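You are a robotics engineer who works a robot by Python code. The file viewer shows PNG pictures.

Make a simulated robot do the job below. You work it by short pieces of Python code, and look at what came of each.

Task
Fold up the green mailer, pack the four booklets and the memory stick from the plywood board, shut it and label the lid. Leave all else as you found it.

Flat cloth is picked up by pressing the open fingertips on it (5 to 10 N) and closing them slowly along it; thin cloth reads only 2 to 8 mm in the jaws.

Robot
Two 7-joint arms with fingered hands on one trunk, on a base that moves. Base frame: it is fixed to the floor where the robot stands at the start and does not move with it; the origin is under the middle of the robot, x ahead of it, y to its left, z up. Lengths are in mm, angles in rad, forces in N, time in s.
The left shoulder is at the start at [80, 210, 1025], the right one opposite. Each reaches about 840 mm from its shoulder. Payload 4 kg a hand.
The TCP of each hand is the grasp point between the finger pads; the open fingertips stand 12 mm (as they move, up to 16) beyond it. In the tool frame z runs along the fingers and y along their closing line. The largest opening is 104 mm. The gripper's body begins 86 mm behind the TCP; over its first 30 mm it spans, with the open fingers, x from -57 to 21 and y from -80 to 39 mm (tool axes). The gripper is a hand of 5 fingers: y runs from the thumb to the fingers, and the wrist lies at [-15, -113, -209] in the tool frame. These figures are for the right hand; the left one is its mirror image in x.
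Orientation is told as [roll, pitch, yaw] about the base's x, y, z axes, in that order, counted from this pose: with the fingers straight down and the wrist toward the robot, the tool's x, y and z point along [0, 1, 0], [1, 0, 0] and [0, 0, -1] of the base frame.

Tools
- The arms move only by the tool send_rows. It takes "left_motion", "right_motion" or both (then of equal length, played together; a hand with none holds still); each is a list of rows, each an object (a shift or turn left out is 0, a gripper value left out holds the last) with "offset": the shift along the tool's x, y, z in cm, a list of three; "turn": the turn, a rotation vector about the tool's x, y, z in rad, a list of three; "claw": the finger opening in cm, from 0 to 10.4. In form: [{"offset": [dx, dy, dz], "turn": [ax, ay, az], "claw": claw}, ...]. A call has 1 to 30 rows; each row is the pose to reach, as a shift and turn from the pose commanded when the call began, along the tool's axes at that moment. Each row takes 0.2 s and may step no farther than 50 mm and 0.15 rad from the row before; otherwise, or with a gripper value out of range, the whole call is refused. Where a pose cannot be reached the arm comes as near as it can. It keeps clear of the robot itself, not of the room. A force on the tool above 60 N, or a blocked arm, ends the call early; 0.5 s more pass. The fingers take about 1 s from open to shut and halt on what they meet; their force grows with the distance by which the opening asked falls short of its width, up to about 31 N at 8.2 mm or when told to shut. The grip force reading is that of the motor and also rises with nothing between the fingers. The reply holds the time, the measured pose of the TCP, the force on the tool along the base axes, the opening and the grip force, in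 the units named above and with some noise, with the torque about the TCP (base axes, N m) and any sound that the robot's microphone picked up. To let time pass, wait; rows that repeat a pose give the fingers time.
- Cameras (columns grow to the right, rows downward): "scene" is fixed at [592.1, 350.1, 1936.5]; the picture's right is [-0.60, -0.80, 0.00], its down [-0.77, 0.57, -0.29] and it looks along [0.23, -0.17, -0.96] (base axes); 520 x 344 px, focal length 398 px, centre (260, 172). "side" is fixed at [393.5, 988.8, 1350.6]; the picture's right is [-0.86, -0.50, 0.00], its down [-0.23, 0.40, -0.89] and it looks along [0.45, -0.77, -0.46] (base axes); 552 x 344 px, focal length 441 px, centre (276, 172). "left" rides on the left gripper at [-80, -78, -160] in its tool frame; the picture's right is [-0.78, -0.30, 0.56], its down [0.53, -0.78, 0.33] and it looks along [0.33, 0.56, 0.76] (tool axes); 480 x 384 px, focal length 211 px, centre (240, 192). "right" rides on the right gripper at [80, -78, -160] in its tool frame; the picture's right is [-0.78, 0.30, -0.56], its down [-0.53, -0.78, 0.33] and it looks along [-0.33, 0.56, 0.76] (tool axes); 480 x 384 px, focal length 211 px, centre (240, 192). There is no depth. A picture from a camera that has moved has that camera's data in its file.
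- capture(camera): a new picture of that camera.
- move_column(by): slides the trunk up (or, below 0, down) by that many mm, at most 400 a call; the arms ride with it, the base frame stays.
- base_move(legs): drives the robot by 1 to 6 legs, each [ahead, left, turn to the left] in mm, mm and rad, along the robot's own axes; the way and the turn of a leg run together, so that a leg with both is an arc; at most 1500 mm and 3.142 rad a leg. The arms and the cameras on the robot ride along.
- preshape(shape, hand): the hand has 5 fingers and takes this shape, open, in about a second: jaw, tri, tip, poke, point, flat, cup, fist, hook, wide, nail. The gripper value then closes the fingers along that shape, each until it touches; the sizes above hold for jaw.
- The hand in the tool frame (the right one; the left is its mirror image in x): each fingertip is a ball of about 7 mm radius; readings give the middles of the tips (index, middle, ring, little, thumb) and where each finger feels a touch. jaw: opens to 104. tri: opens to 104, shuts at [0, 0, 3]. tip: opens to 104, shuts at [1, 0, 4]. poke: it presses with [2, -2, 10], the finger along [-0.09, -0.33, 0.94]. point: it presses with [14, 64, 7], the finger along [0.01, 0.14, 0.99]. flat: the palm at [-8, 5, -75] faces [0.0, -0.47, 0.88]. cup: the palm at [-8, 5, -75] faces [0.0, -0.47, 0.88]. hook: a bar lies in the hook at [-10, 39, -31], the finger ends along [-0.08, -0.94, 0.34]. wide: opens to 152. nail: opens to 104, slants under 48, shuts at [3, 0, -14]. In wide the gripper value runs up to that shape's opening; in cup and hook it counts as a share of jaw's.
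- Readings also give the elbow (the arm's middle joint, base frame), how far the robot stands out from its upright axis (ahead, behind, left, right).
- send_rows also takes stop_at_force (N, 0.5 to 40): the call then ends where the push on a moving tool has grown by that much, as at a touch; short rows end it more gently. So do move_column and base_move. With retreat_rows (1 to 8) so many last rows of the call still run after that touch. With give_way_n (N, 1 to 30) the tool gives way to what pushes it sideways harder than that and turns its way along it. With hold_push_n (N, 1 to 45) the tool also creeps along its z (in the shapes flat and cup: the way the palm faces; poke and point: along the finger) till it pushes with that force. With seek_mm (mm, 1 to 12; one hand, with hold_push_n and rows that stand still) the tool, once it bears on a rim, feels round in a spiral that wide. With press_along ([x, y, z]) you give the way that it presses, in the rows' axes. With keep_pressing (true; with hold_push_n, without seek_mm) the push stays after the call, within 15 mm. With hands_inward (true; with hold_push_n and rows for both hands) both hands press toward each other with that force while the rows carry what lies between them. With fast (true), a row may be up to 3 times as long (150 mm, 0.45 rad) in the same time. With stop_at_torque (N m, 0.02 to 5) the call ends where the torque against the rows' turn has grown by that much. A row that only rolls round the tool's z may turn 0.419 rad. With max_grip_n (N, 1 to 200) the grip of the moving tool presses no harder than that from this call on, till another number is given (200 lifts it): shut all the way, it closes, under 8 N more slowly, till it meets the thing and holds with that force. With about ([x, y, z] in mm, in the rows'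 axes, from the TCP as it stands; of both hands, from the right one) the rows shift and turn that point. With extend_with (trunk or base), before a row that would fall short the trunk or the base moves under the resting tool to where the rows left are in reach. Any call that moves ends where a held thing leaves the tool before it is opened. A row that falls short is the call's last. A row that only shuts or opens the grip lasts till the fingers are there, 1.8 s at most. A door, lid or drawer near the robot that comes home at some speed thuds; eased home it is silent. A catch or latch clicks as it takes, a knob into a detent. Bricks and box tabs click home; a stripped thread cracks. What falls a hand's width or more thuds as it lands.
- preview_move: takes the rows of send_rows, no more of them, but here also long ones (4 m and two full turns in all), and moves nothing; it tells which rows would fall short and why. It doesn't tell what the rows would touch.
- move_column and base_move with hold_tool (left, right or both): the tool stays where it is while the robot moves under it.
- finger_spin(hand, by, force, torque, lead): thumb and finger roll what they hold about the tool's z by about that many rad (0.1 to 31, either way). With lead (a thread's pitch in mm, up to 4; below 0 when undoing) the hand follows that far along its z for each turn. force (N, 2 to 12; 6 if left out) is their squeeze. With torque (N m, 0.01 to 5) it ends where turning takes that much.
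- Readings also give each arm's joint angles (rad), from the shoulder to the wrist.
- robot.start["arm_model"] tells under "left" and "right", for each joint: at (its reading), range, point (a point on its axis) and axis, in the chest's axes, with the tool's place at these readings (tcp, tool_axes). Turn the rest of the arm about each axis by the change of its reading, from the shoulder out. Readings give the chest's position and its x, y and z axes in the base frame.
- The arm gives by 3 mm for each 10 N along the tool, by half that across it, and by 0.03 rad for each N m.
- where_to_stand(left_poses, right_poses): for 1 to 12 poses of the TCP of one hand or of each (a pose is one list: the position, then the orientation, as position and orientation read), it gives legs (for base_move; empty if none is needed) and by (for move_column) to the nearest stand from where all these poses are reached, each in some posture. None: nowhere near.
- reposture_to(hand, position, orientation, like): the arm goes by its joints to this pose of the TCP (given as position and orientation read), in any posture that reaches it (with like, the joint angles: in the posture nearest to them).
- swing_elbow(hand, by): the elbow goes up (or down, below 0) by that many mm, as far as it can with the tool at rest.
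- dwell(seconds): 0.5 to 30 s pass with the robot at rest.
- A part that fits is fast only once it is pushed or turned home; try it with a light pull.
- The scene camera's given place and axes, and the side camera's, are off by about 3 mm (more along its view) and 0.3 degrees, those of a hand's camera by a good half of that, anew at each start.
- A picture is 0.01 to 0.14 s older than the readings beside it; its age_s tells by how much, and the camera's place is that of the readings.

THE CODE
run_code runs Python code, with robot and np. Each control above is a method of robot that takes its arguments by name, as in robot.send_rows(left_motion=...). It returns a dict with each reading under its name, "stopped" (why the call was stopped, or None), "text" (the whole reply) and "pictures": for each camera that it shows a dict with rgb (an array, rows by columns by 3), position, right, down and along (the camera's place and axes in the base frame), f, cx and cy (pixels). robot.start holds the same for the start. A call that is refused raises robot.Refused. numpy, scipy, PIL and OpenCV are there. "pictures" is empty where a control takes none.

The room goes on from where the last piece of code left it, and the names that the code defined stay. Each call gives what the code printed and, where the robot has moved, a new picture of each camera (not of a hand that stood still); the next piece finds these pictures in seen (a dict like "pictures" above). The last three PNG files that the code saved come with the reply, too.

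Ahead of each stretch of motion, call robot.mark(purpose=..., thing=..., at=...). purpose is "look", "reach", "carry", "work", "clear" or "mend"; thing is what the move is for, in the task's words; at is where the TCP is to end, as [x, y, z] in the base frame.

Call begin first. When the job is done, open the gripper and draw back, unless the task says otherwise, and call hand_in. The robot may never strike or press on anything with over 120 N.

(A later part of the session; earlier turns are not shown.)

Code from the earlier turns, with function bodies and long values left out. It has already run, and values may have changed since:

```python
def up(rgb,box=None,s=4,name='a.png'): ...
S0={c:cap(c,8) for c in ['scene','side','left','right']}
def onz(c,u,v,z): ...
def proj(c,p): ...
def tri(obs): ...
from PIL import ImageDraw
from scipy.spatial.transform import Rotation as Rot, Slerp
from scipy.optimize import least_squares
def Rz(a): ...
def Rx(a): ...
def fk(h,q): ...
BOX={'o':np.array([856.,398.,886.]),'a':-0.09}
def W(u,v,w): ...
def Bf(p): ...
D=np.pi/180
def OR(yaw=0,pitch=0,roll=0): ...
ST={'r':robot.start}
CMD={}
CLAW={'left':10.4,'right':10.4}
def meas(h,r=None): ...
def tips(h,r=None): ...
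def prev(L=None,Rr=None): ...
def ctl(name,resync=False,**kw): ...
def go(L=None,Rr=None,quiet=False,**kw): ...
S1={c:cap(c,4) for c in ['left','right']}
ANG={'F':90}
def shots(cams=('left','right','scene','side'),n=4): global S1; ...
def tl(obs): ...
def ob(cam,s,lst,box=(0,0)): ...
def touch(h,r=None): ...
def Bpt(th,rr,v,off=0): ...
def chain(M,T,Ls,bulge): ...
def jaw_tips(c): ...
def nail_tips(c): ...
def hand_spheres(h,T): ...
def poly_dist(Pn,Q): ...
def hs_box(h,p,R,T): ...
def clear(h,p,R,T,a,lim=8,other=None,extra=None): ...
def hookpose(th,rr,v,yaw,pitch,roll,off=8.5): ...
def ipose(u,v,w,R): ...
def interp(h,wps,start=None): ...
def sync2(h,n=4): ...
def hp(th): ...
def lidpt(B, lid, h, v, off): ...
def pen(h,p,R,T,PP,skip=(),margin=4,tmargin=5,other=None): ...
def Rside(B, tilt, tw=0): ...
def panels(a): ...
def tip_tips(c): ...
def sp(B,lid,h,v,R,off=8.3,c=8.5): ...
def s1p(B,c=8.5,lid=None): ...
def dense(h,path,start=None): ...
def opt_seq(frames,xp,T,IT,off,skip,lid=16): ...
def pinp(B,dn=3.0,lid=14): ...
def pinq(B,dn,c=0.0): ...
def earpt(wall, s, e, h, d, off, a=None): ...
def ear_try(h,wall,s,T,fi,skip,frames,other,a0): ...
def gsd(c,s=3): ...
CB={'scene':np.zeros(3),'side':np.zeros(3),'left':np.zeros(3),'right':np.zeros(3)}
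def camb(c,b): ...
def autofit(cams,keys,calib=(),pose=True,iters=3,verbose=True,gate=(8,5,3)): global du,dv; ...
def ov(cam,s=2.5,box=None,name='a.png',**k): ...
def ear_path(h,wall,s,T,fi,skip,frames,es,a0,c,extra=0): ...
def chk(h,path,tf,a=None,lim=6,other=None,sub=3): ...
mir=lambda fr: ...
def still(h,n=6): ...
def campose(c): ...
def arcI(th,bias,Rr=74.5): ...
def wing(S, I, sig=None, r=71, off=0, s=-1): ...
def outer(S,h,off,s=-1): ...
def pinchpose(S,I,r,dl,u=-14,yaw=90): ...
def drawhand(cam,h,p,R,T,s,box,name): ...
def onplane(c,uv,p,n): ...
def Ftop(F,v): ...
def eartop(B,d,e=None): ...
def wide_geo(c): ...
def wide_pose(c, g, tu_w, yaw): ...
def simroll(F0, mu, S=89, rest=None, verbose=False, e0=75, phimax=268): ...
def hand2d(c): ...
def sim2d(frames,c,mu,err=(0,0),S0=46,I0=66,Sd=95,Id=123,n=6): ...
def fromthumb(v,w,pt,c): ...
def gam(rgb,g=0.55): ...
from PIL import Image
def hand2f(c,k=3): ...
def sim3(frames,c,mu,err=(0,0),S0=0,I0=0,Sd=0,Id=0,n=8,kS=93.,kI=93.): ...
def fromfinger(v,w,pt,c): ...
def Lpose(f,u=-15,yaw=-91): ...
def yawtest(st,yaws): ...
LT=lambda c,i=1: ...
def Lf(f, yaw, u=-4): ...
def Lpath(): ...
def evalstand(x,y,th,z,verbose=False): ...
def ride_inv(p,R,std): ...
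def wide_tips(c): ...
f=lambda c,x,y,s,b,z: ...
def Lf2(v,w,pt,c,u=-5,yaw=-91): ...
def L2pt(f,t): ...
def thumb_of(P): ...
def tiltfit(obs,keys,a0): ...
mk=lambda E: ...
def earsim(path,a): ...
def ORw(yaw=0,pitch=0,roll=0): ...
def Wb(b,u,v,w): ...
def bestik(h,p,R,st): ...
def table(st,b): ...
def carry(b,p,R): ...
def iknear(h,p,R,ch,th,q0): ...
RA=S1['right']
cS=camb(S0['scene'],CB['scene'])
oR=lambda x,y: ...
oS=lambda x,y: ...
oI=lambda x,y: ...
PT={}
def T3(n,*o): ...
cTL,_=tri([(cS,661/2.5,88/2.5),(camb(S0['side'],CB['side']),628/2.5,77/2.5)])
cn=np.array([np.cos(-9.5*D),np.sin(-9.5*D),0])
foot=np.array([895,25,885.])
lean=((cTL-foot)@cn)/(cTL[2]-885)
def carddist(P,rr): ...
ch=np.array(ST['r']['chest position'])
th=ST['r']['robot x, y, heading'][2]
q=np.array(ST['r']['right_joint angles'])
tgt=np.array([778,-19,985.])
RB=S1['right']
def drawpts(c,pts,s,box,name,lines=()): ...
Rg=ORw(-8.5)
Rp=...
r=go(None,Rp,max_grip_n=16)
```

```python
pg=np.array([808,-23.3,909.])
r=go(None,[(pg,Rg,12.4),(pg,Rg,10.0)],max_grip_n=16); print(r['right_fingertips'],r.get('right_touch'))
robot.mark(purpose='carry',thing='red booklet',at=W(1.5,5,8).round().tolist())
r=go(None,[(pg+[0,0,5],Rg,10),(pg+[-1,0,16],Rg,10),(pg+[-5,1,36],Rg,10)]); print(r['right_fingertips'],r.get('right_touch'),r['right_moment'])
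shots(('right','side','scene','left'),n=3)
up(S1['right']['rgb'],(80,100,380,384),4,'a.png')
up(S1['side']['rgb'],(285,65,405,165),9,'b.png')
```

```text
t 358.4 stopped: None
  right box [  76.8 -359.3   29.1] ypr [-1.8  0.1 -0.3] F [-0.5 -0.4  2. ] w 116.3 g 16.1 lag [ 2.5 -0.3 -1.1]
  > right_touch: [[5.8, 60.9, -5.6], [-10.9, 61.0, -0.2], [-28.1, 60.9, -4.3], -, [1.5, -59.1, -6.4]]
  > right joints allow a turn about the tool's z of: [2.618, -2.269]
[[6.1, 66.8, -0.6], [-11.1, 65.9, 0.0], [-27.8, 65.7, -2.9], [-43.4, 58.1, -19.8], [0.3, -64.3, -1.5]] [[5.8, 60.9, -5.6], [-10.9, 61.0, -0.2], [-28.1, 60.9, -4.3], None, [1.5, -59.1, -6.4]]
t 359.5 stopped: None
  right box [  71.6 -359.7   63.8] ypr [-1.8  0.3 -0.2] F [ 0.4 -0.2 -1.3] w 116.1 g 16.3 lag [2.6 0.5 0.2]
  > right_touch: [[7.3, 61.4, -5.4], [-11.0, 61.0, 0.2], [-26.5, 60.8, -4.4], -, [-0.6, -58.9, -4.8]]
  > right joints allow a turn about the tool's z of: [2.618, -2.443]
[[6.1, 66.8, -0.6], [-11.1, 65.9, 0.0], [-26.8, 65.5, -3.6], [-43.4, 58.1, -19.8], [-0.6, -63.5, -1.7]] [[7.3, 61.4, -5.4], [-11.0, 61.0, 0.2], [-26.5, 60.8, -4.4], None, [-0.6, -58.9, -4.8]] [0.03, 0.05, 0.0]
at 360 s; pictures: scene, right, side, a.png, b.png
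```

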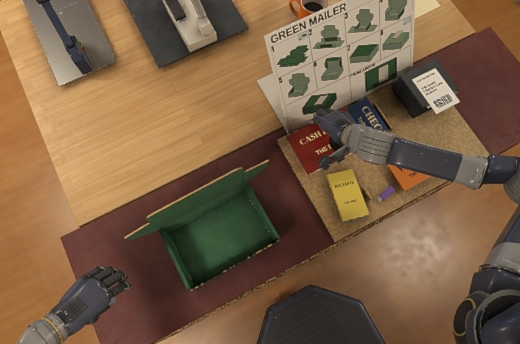

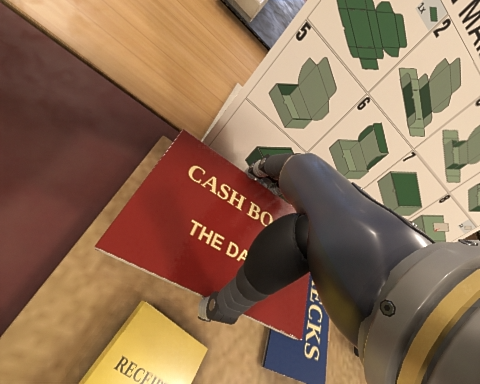

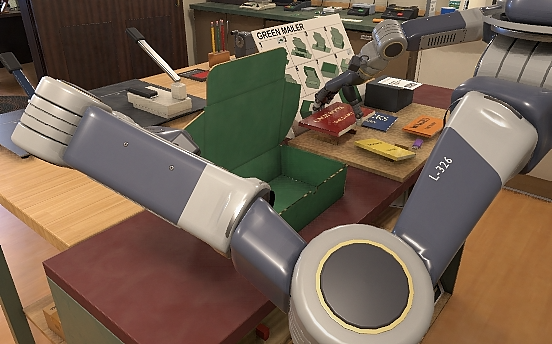

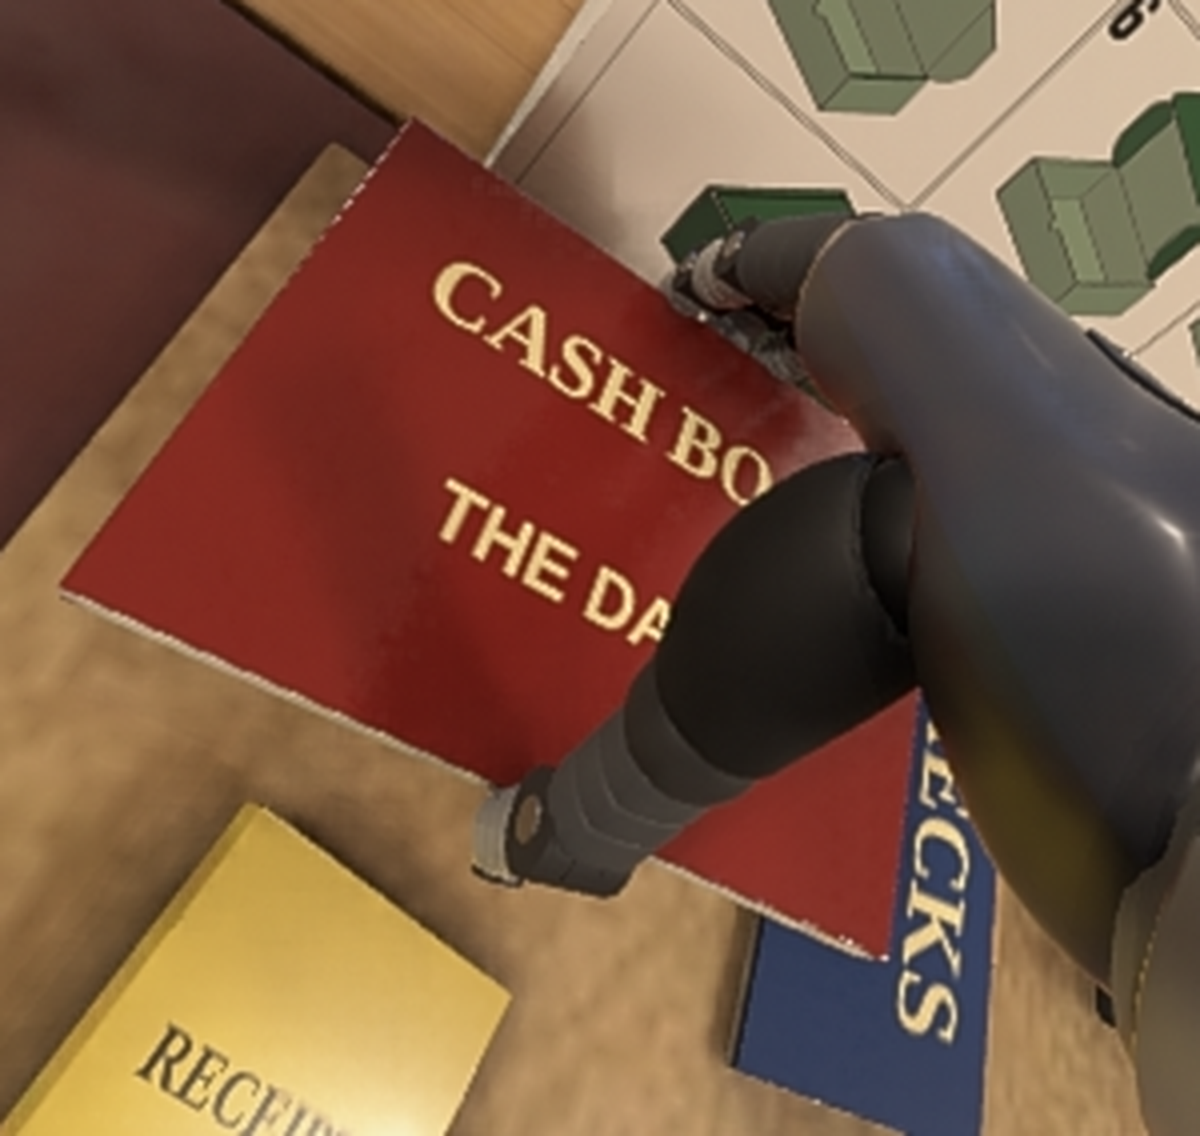

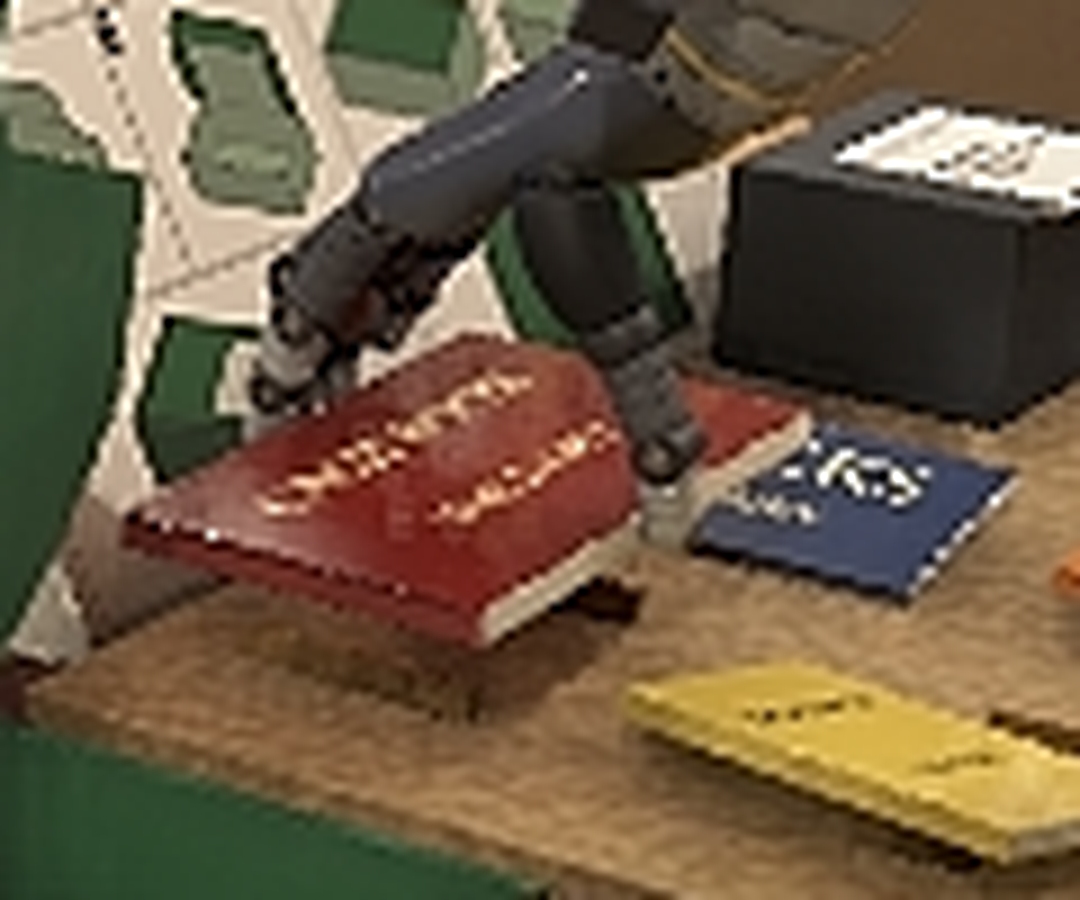

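```python
def fitrect(L_,Wd,obs,p0,R0_):
    # rectangle top face: x along length L_, y along width Wd ; obs=(cam,u,v,(sx,sy))
    def res(x):
        R=R0_@Rot.from_rotvec(x[3:]).as_matrix(); return np.concatenate([proj(c,p0+x[:3]+R@np.array([s[0]*L_/2,s[1]*Wd/2,0]))-[u,v] for c,u,v,s in obs])
    s=least_squares(res,np.zeros(6),loss='soft_l1'); print('res',res(s.x).round(1)); return p0+s.x[:3],R0_@Rot.from_rotvec(s.x[3:]).as_matrix()
pT,RT=meas('right'); cr=S1['right']; ci=camb(S1['side'],CB['side'])
a_=lambda x,y,s:(cr,80+x/4,100+y/4,s); b_=lambda x,y,s:(ci,285+x/9,65+y/9,s)
pb,Rb=fitrect(180,118.5,[a_(411,117,(1,1)),a_(61,588,(1,-1)),a_(888,960,(-1,-1)),b_(125,518,(1,1)),b_(483,618,(1,-1)),b_(810,413,(-1,-1)),b_(470,335,(-1,1))],pT,RT)
print('in tool',RT.T@(pb-pT),Rot.from_matrix(RT.T@Rb).as_rotvec()/D)
print([ (pb+Rb@np.array([sx*90,sy*59,0])).round() for sx,sy in ((1,1),(1,-1),(-1,-1),(-1,1))])
S1['rightA']=RA; CB['rightA']=CB['right']
ANG.update(F=87)
autofit(['left','rightA','scene','side'],['B','lid'],(),1,gate=(8,5,3))
ov('rightA',4,(80,0,300,160),'a.png'); ov('left',4,(200,50,380,230),'b.png'); ov('scene',5,(120,150,300,300),'c.png')
```

```text
res [ 0.3  0.1 -0.1  0.3  0.2  0.3 -0.7 -0.1 -0.7  0.  -0.8  0.4 -0.9  0.2]
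in tool [-3.1 -0.5 -4.3] [-0.  -1.8  0.5]
[array([872.,  54., 946.]), array([755.,  73., 946.]), array([ 727., -105.,  953.]), array([ 844., -124.,  952.])]
[772.4 343.8 881. ] -0.129 {'B': 90.5, 'lid': 6.5} {'left': 200, 'rightA': 117, 'scene': 218, 'side': 142} med 0.68 {}
at 360 s; pictures: a.png, b.png, c.png
```

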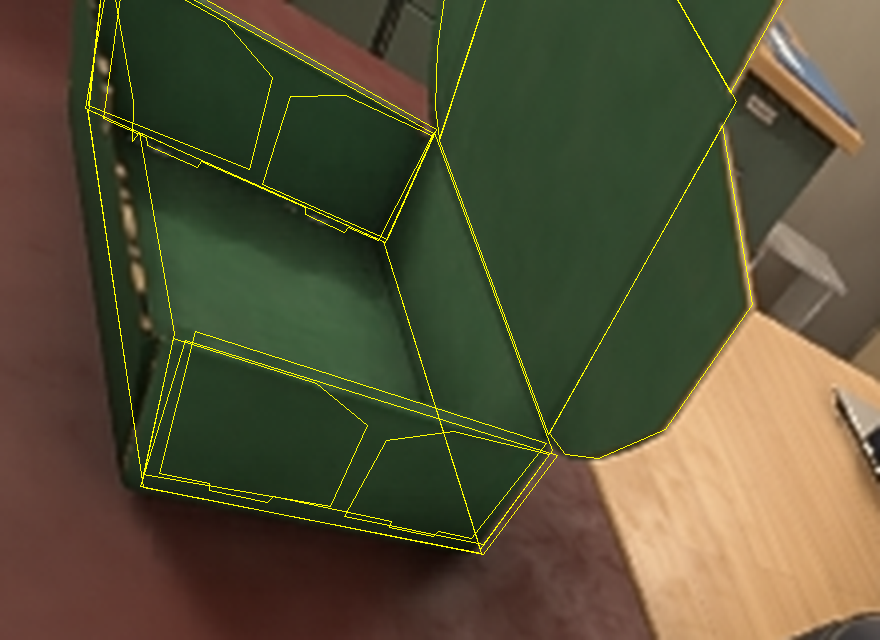

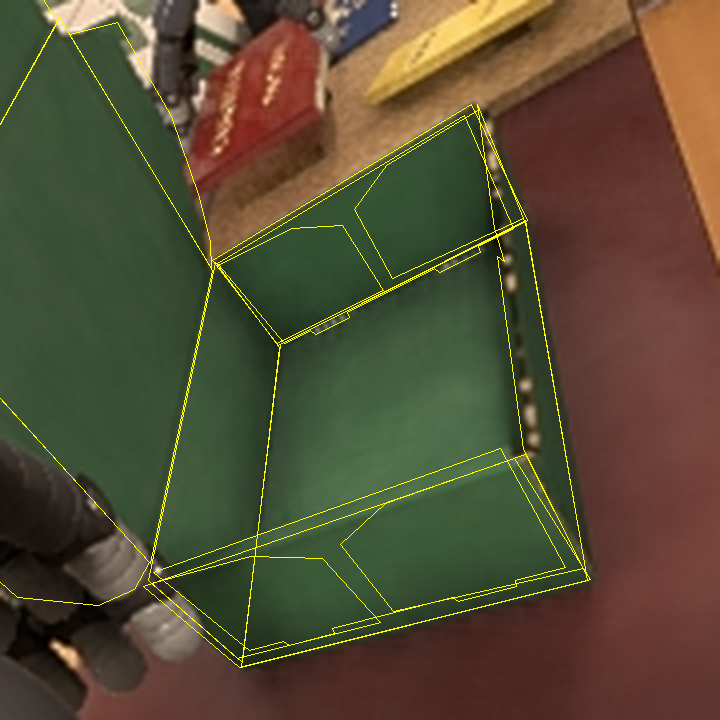

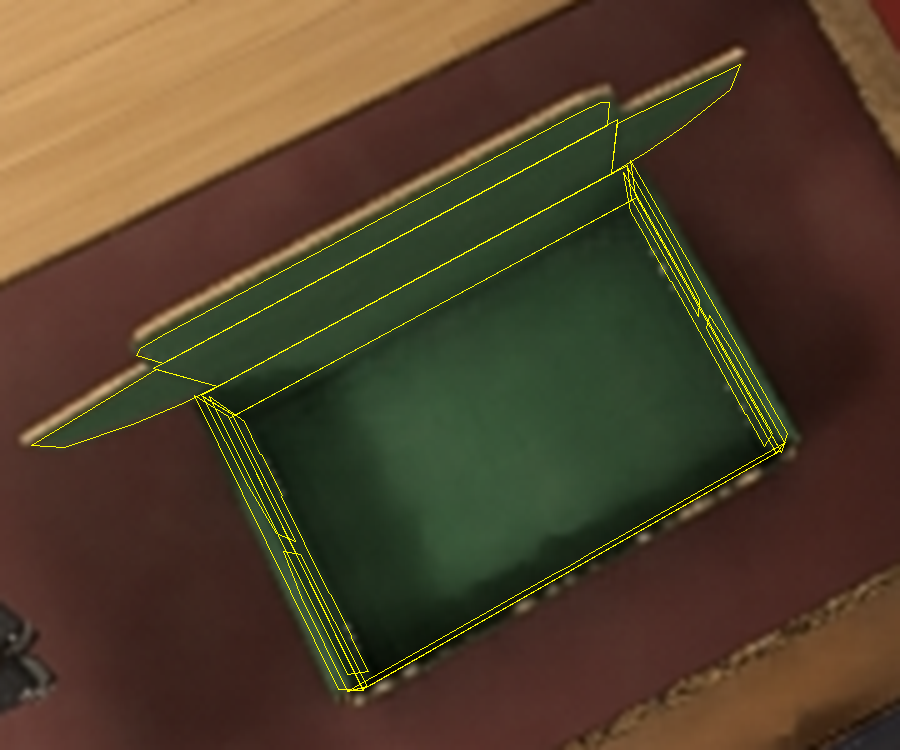

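```python
cl=S1['left']; cs=camb(S1['scene'],CB['scene'])
A_=lambda x,y:(RA,80+x/4,y/4); L_=lambda x,y:(cl,200+x/4,50+y/4); S_=lambda x,y:(cs,120+x/5,150+y/5)
for n,o in dict(Fr=[A_(152,333),L_(488,120),S_(788,456)],Fl=[L_(534,445),S_(357,700)],Br=[A_(550,437),L_(213,263),S_(626,160)],Bl=[A_(437,132),L_(155,573),S_(197,395)]).items():
    p,e=tri(o); print(n,Bf(p),np.abs(np.array(e)).max())
for n,o in dict(FRb=A_(125,487),BRb=A_(487,548),FLb=L_(590,578),BLb=L_(243,662),inBR=L_(280,345),inFR=L_(505,233),inBL=A_(372,238)).items(): print(n,Bf(onz(o[0],o[1],o[2],881.5)))
up(gam(RA['rgb'],0.6),(80,0,300,160),4,'a.png'); up(gam(cl['rgb'],0.6),(200,50,380,230),4,'b.png')
```

```text
Fr [ -87.2 -116.7   67.8] 1.34
Fl [-87.2 118.1  73.2] 0.97
Br [  78.2 -117.8   77.9] 1.3
Bl [ 77.6 119.2  75.9] 1.72
FRb [ -85.4 -124.     0.5]
BRb [  84.4 -117.4    0.5]
FLb [-79.9 121.6   0.5]
BLb [ 79.1 119.5   0.5]
inBR [  79.7 -123.6    0.5]
inFR [ -67.6 -122.4    0.5]
inBL [ 71.5 122.6   0.5]
at 360 s; pictures: a.png, b.png
```

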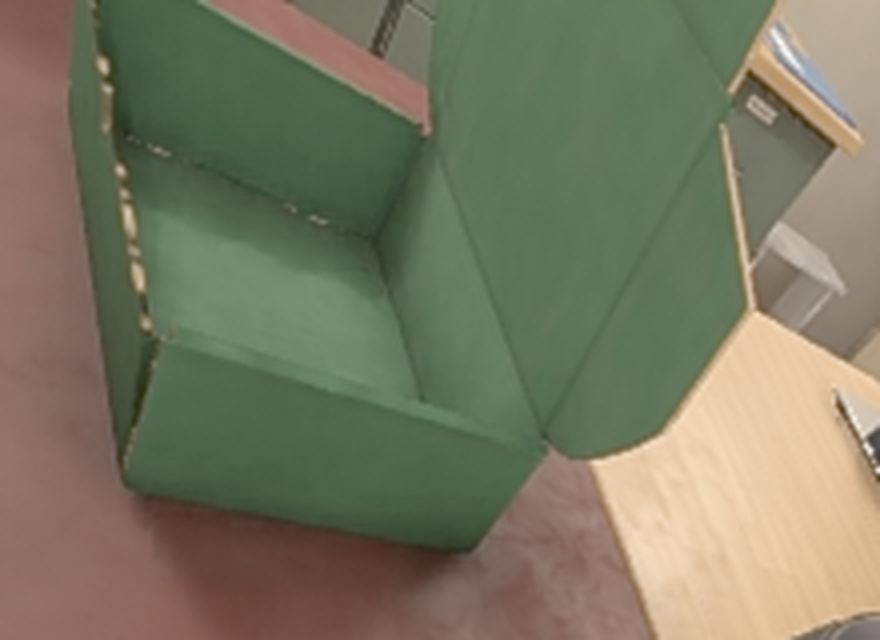

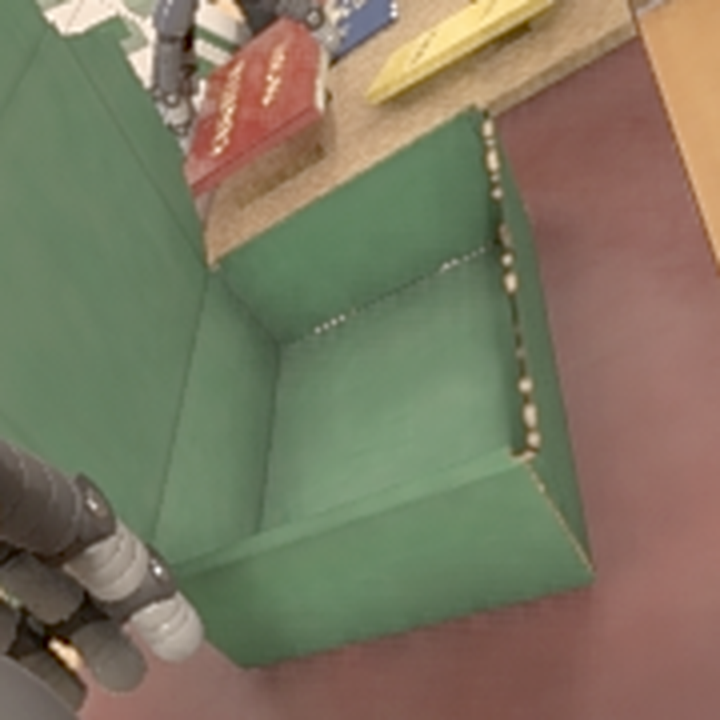

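```python
BOX['o']=W(-3,0,0); ANG.update(F=86,B=88,lid=9)
du=Rz(BOX['a'])@np.array([1,0,0.]); dv=Rz(BOX['a'])@np.array([0,1,0.])
Rb_=OR(0.5,0,1.8); print(Bf(CMD['right'][0]))
wp=[(56,-345,86),(32,-315,104),(8,-275,113),(-8,-230,116),(-14,-184,116),(-14,-138,116),(-13,-92,115),(-9,-50,112),(-4,-18,106),(0,-1,98),(0,3,88)]
Rp=[(W(*q),OR(-1.1+1.6*min(1,i/6),0,1.8*min(1,i/6)),10) for i,q in enumerate(wp)]
print(chk('right',Rp,lambda c:wide_tips(11.6),ANG,12,('left',*meas('left'),jaw_tips(3))))
Rp=dense('right',Rp); r=go(None,Rp); print(r.get('right_touch'),r['right_joint angles'])
shots(('right','left','scene'),n=3)
ov('right',2.7,None,'a.png'); ov('left',4,(200,30,380,230),'b.png'); ov('scene',5,(120,150,300,300),'c.png')
```

```text
[  80.5 -359.1   64. ]
{'lit3/lid': (-2, 9), 'lit2/lid': (-2, 9), 'mid2/lid': (0, 9), 'mid3/lid': (0, 9), 'ring2/lid': (0, 9), 'ring3/lid': (0, 9), 'idx2/lid': (1, 9), 'idx3/lid': (1, 9), 'lit1/lid': (1, 9), 'mid1/lid': (2, 9), 'ring1/lid': (2, 9), 'idx1/lid': (3, 9), 'lit3/fR': (7, 7), 'lit2/fR': (7, 7), 'ring2/fR': (10, 7), 'lit1/fR': (10, 7), 'mid2/fR': (11, 6), 'mid3/fR': (11, 6), 'ring3/fR': (11, 6)}
t 362.5 stopped: None
  right box [-0.7  5.2 88. ] ypr [0.8 0.1 1.5] F [ 0.3  0.1 -1.2] w 116.2 g 15.6 lag [ 0.7 -2.2  0. ]
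  > right_touch: [[6.4, 60.6, -5.1], [-11.3, 59.7, -0.1], [-26.6, 60.2, -4.4], -, [0.2, -58.0, -5.4]]
  > right joints allow a turn about the tool's z of: [1.571, -2.618]
[[6.4, 60.6, -5.1], [-11.3, 59.7, -0.1], [-26.6, 60.2, -4.4], None, [0.2, -58.0, -5.4]] [-0.12, 1.501, -1.646, 1.417, 0.864, -1.438, 1.583]
at 363 s; pictures: scene, right, side, a.png, b.png, c.png
```

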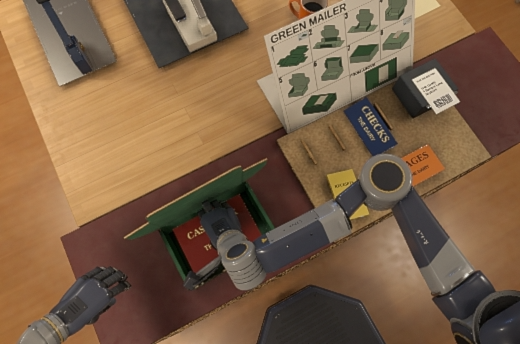

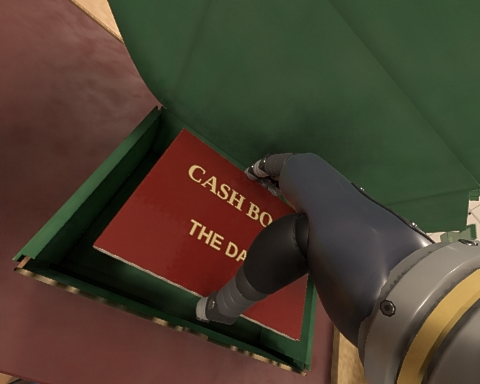

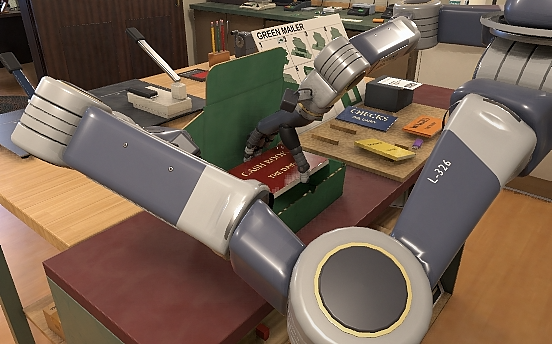

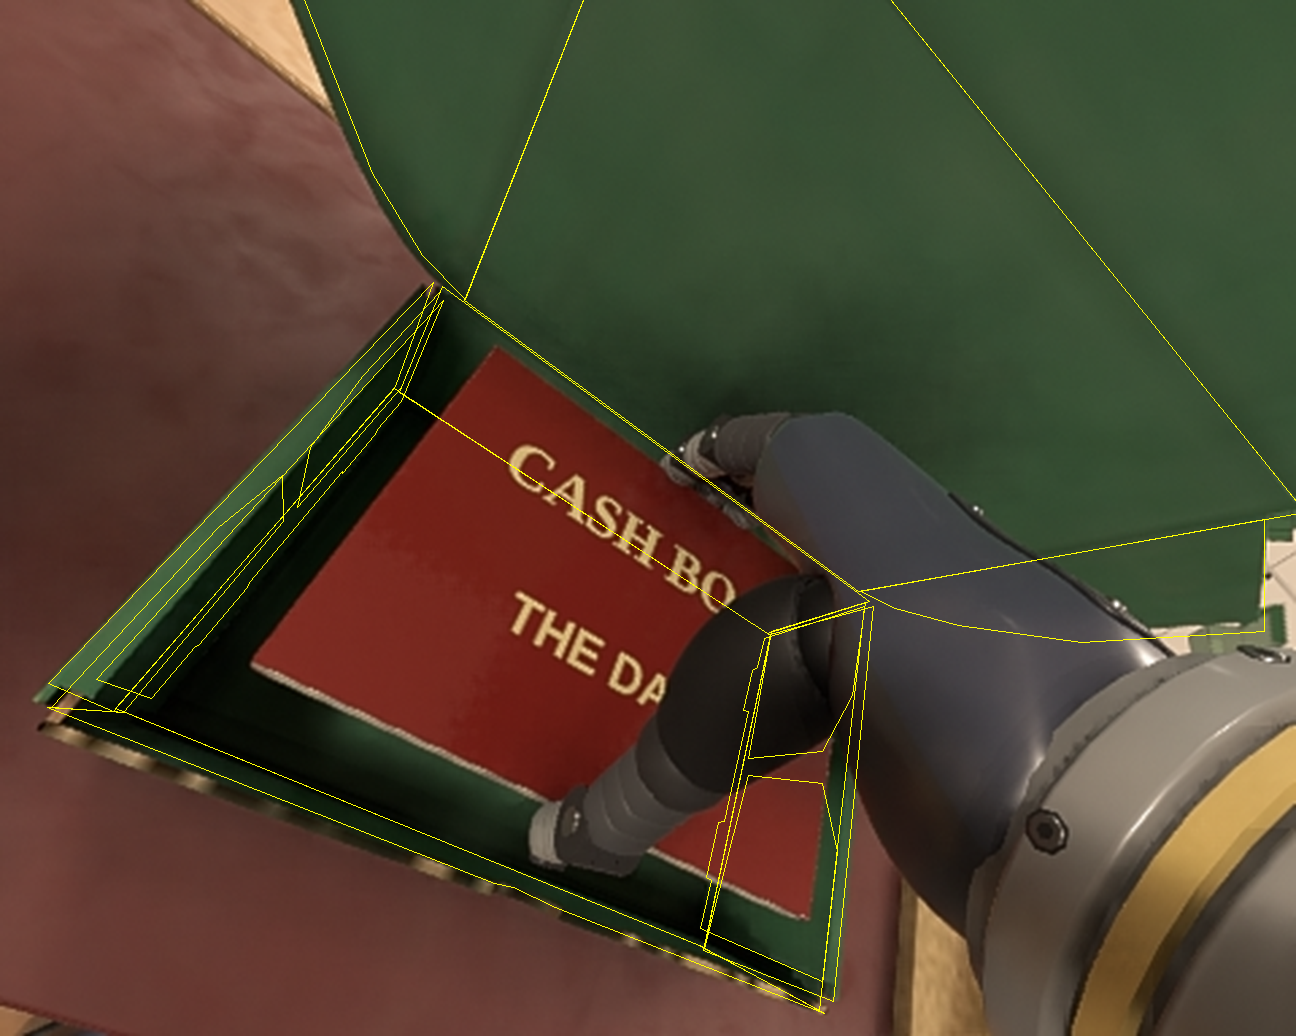

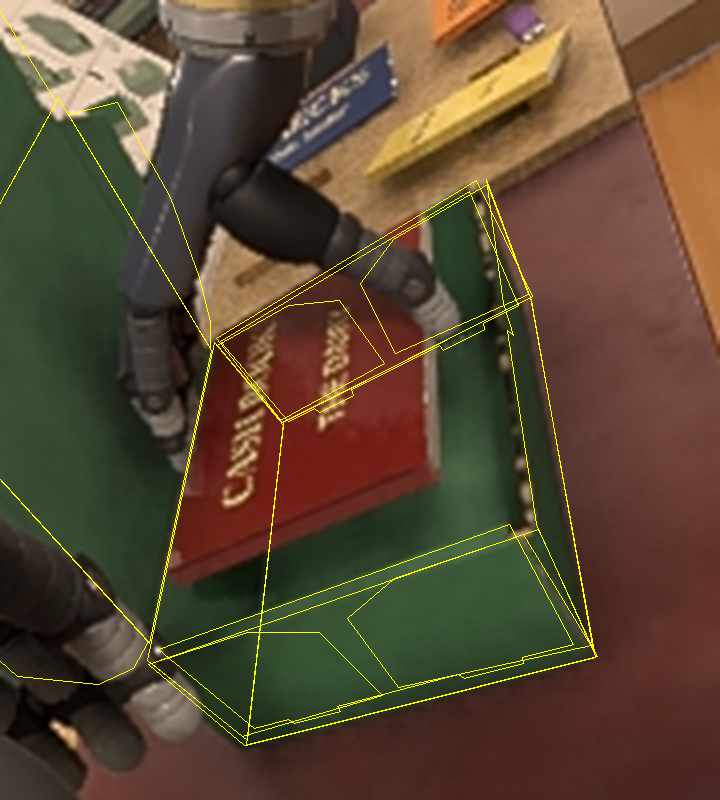

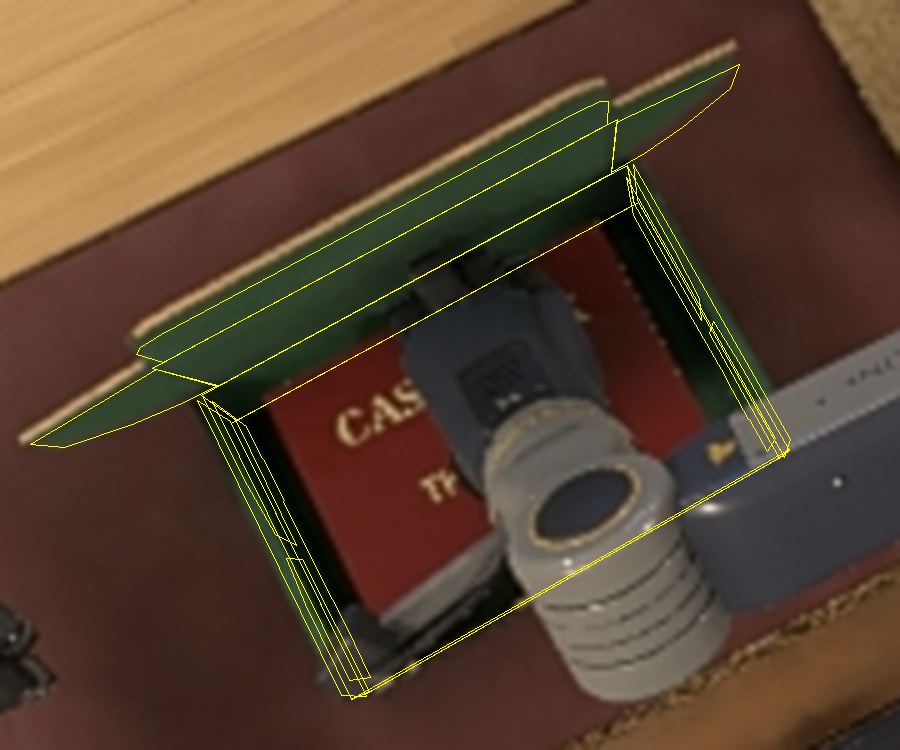

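```python
Rb_=OR(1.0,0,1.8)
Rp=[(W(-4,1.5,78),Rb_,10),(W(-4.5,1.5,58),Rb_,10),(W(-4,1.5,38),Rb_,10),(W(-3.5,1.5,24),Rb_,10)]
r=go(None,Rp); print(r.get('right_touch'))
if abs(r['right_wrist_force'][2]+1.4)<4:
    r=go(None,[(W(-3.5,1.5,w),Rb_,10) for w in (19,15,12,9,6)],stop_at_force=4); print(r.get('right_touch'),r['right_fingertips'])
shots(('right','left','scene'),n=3)
ov('right',2.7,None,'a.png'); ov('left',4,(200,30,380,230),'b.png')
```

```text
t 363.7 stopped: None
  right box [-5.1  5.4 22.3] ypr [1.4 0.1 1.5] F [ 0.4  0.5 -1.7] w 116.5 g 16.1 lag [ 1.6 -3.9  1.7]
  > right_touch: [[5.8, 60.4, -5.4], [-10.6, 59.2, -0.5], [-26.8, 59.7, -4.1], -, [0.1, -59.8, -4.3]]
  > right joints allow a turn about the tool's z of: [1.571, -1.047]
[[5.8, 60.4, -5.4], [-10.6, 59.2, -0.5], [-26.8, 59.7, -4.1], None, [0.1, -59.8, -4.3]]
t 365.3 stopped: stopped in row 5 (right hand): the force on the tool changed by as much as was asked; the commanded pose now lies on the row's line, as far along as the tool got
  right box [-6.4  4.1  9.6] ypr [ 1.3 -0.1  1.5] F [ 0.3  0.1 -0.6] w 116.5 g 16.1 lag [-0.1 -0.   0.2]
  > right_touch: [[6.1, 61.2, -4.9], [-11.0, 62.6, 1.7], [-26.9, 59.8, -4.6], -, [0.1, -59.9, -6.0]]
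  > right joints allow a turn about the tool's z of: [1.571, -1.047]
  > stopped in row 5 (right hand): the force on the tool changed by as much as was asked; the commanded pose now lies on the row's line, as far along as the tool got
[[6.1, 61.2, -4.9], [-11.0, 62.6, 1.7], [-26.9, 59.8, -4.6], None, [0.1, -59.9, -6.0]] [[5.8, 65.6, -1.0], [-10.9, 64.7, -0.1], [-27.1, 65.5, -1.7], [-43.4, 58.1, -19.8], [0.6, -64.5, -0.8]]
at 365 s; pictures: scene, right, side, a.png, b.png
```

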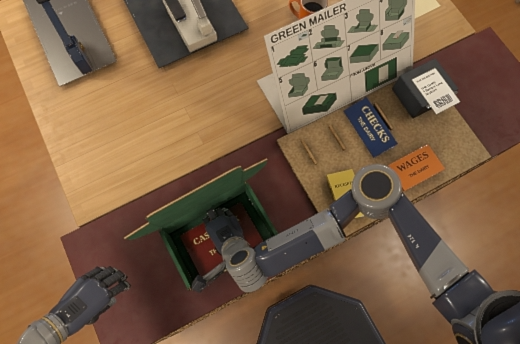

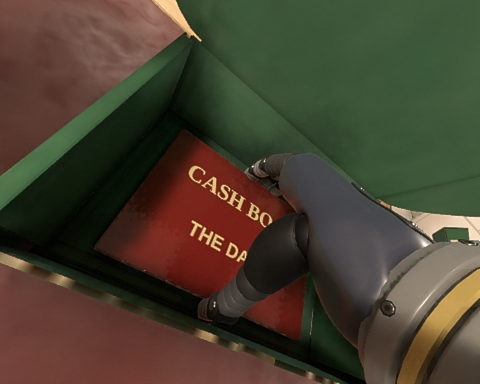

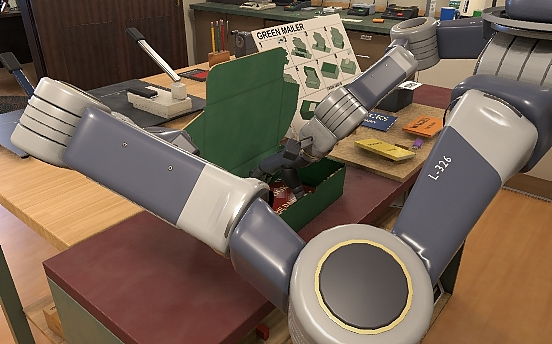

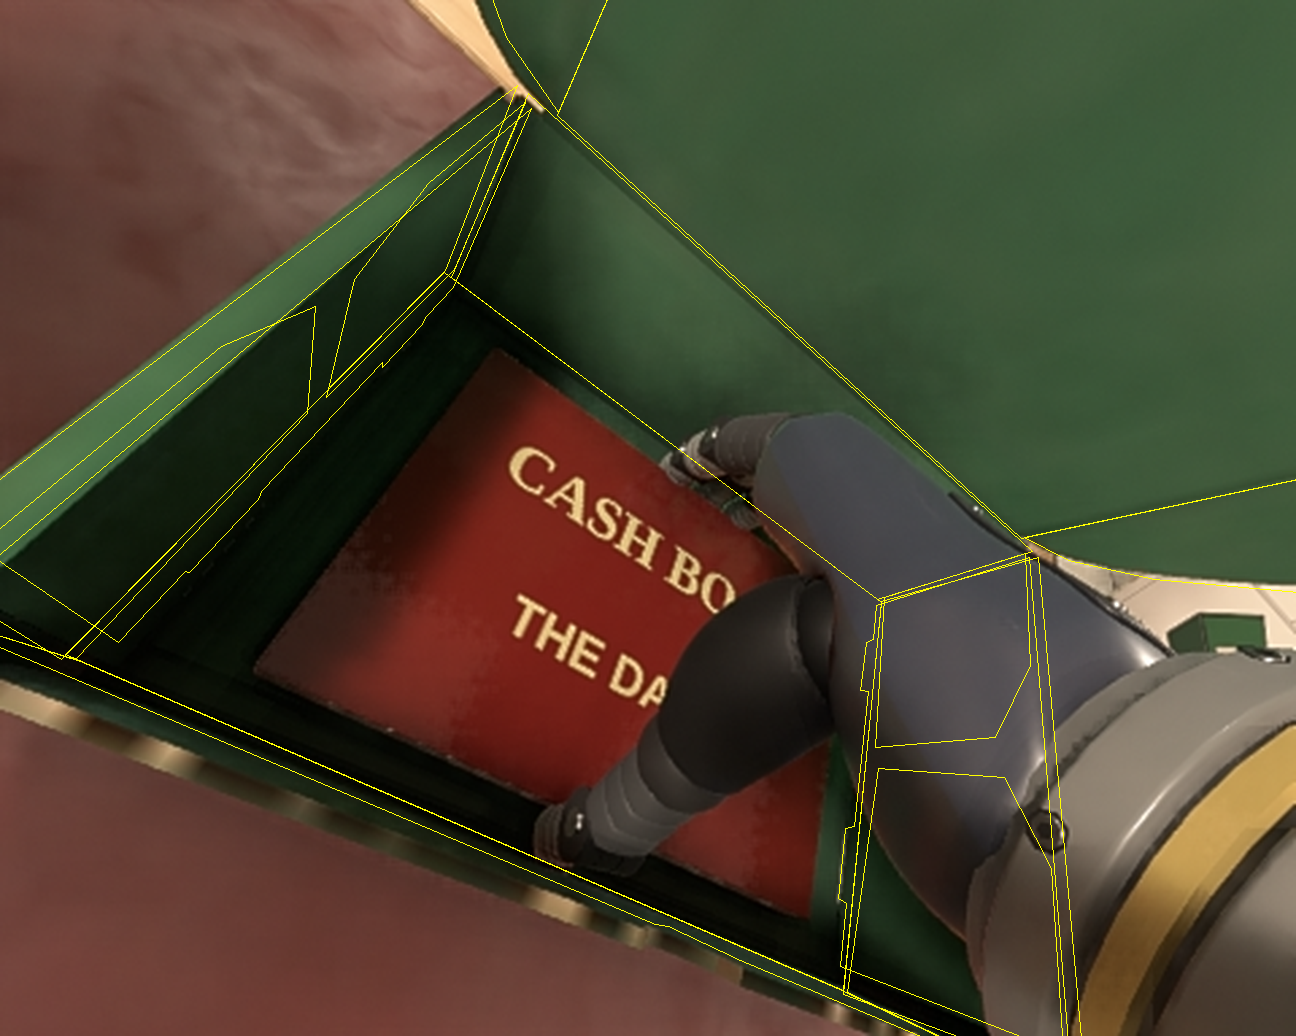

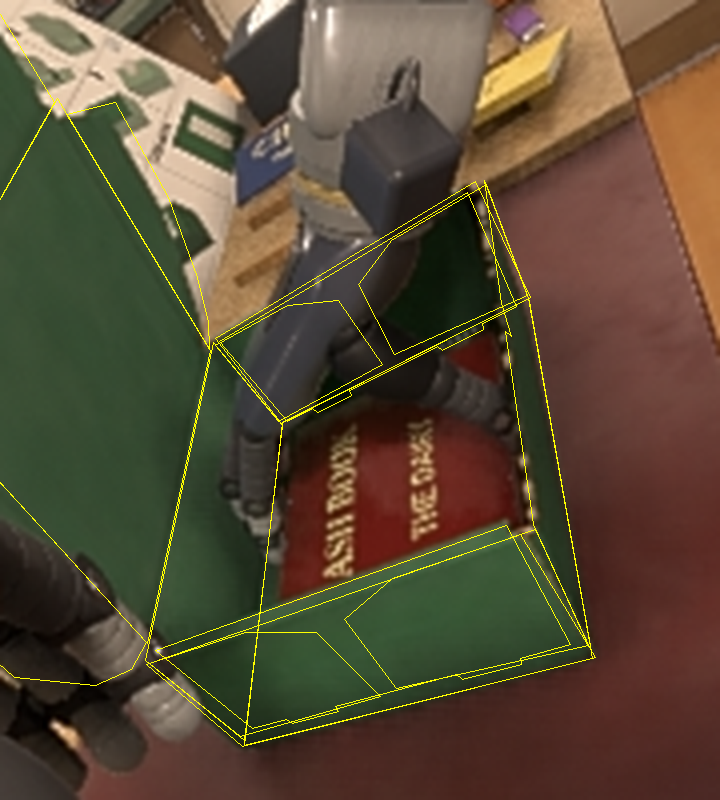

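```python
p0,Ra=CMD['right']
robot.mark(purpose='clear',thing='red booklet',at=W(-8,2,95).round().tolist())
Rp=[(p0,Ra,12.3),(p0+[0,0,10],Ra,12.3),(p0+[0,0,30],Ra,11.6),(W(-7,3,70),OR(1,0,0),10.4),(W(-12,-8,100),OR(3,0,0),10.0)]
r=go(None,Rp)
bc=np.array([766,-163,908.])
wp=[(W(-22,-45,116),10,0),(W(-28,-92,120),18,0),(W(-30,-138,120),26,1),(W(-28,-184,120),34,2),(W(-22,-230,118),42,3),(W(-12,-275,114),50,4),(W(2,-320,110),58,5),(W(16,-364,104),66,6),(W(30,-408,98),74,7),(W(42,-450,90),81,8),(W(52,-482,80),86,9.5),(bc+[0,3,42],88.9,11)]
Rp=[(p,OR(y,pt,0),10.0) for p,y,pt in wp]
print(chk('right',Rp,jaw_tips,ANG,15))
Rp=dense('right',Rp); print(len(Rp)); r=prev(None,Rp)
```

```text
t 368.1 stopped: None
  right box [-10.9  -8.5 100.7] ypr [2.8 0.3 0.2] F [-0.3 -0.3 -0.1] w 101.8 g 0.0 lag [-1.1  0.5 -0.7]
  > right joints allow a turn about the tool's z of: [1.745, -2.793]
{}
14
every row is in reach
right fingertips at the last pose, as now bent (base frame): [[767.0, -106.0, 936.0], [784.0, -109.0, 934.0], [800.0, -111.0, 938.0], [816.0, -111.0, 957.0], [756.0, -219.0, 958.0]]
at 368 s; pictures: scene, right, side
```

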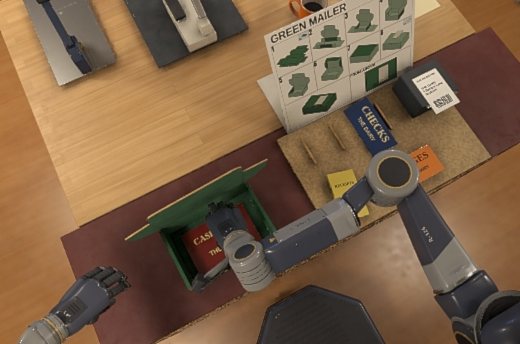

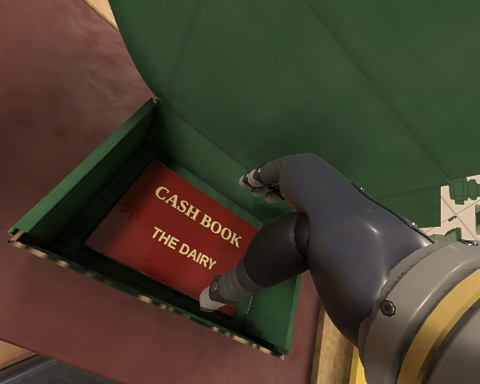

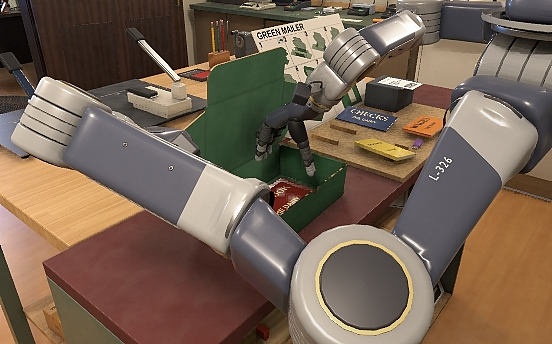

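```python
shots(('right','scene','side','left'),n=3); RC=S1['right']; SI2=S1['side']; SC2=S1['scene']
robot.mark(purpose='reach',thing='blue booklet',at=bc.round().tolist())
r=go(None,Rp); print(r['right_position'],r['right_joint angles'],r['right_elbow'])
shots(('right',),n=4); RD=S1['right']
drawpts(RD,list(tips('right')),3,(60,60,420,384),'a.png',[[PT[k] for k in ('bNL','bFL','bFR','bNR')]])
up(SI2['rgb'],(325,95,415,145),12,'b.png'); up(SC2['rgb'],(330,85,410,165),12,'c.png')
```

```text
t 372.2 stopped: None
  right box [  62.9 -501.5   71.6] ypr [88.7 11.1  0.5] F [-0.2 -0.5  0. ] w 101.9 g 0.0 lag [-1.5  1.1 -2.6]
  > right joints allow a turn about the tool's z of: [4.363, -0.524]
[767.3, -161.3, 952.6] [0.791, 1.445, -1.48, 0.707, 1.871, -1.581, -1.672] [474.3, -179.2, 1188.8]
at 372 s; pictures: scene, right, side, a.png, b.png, c.png
```

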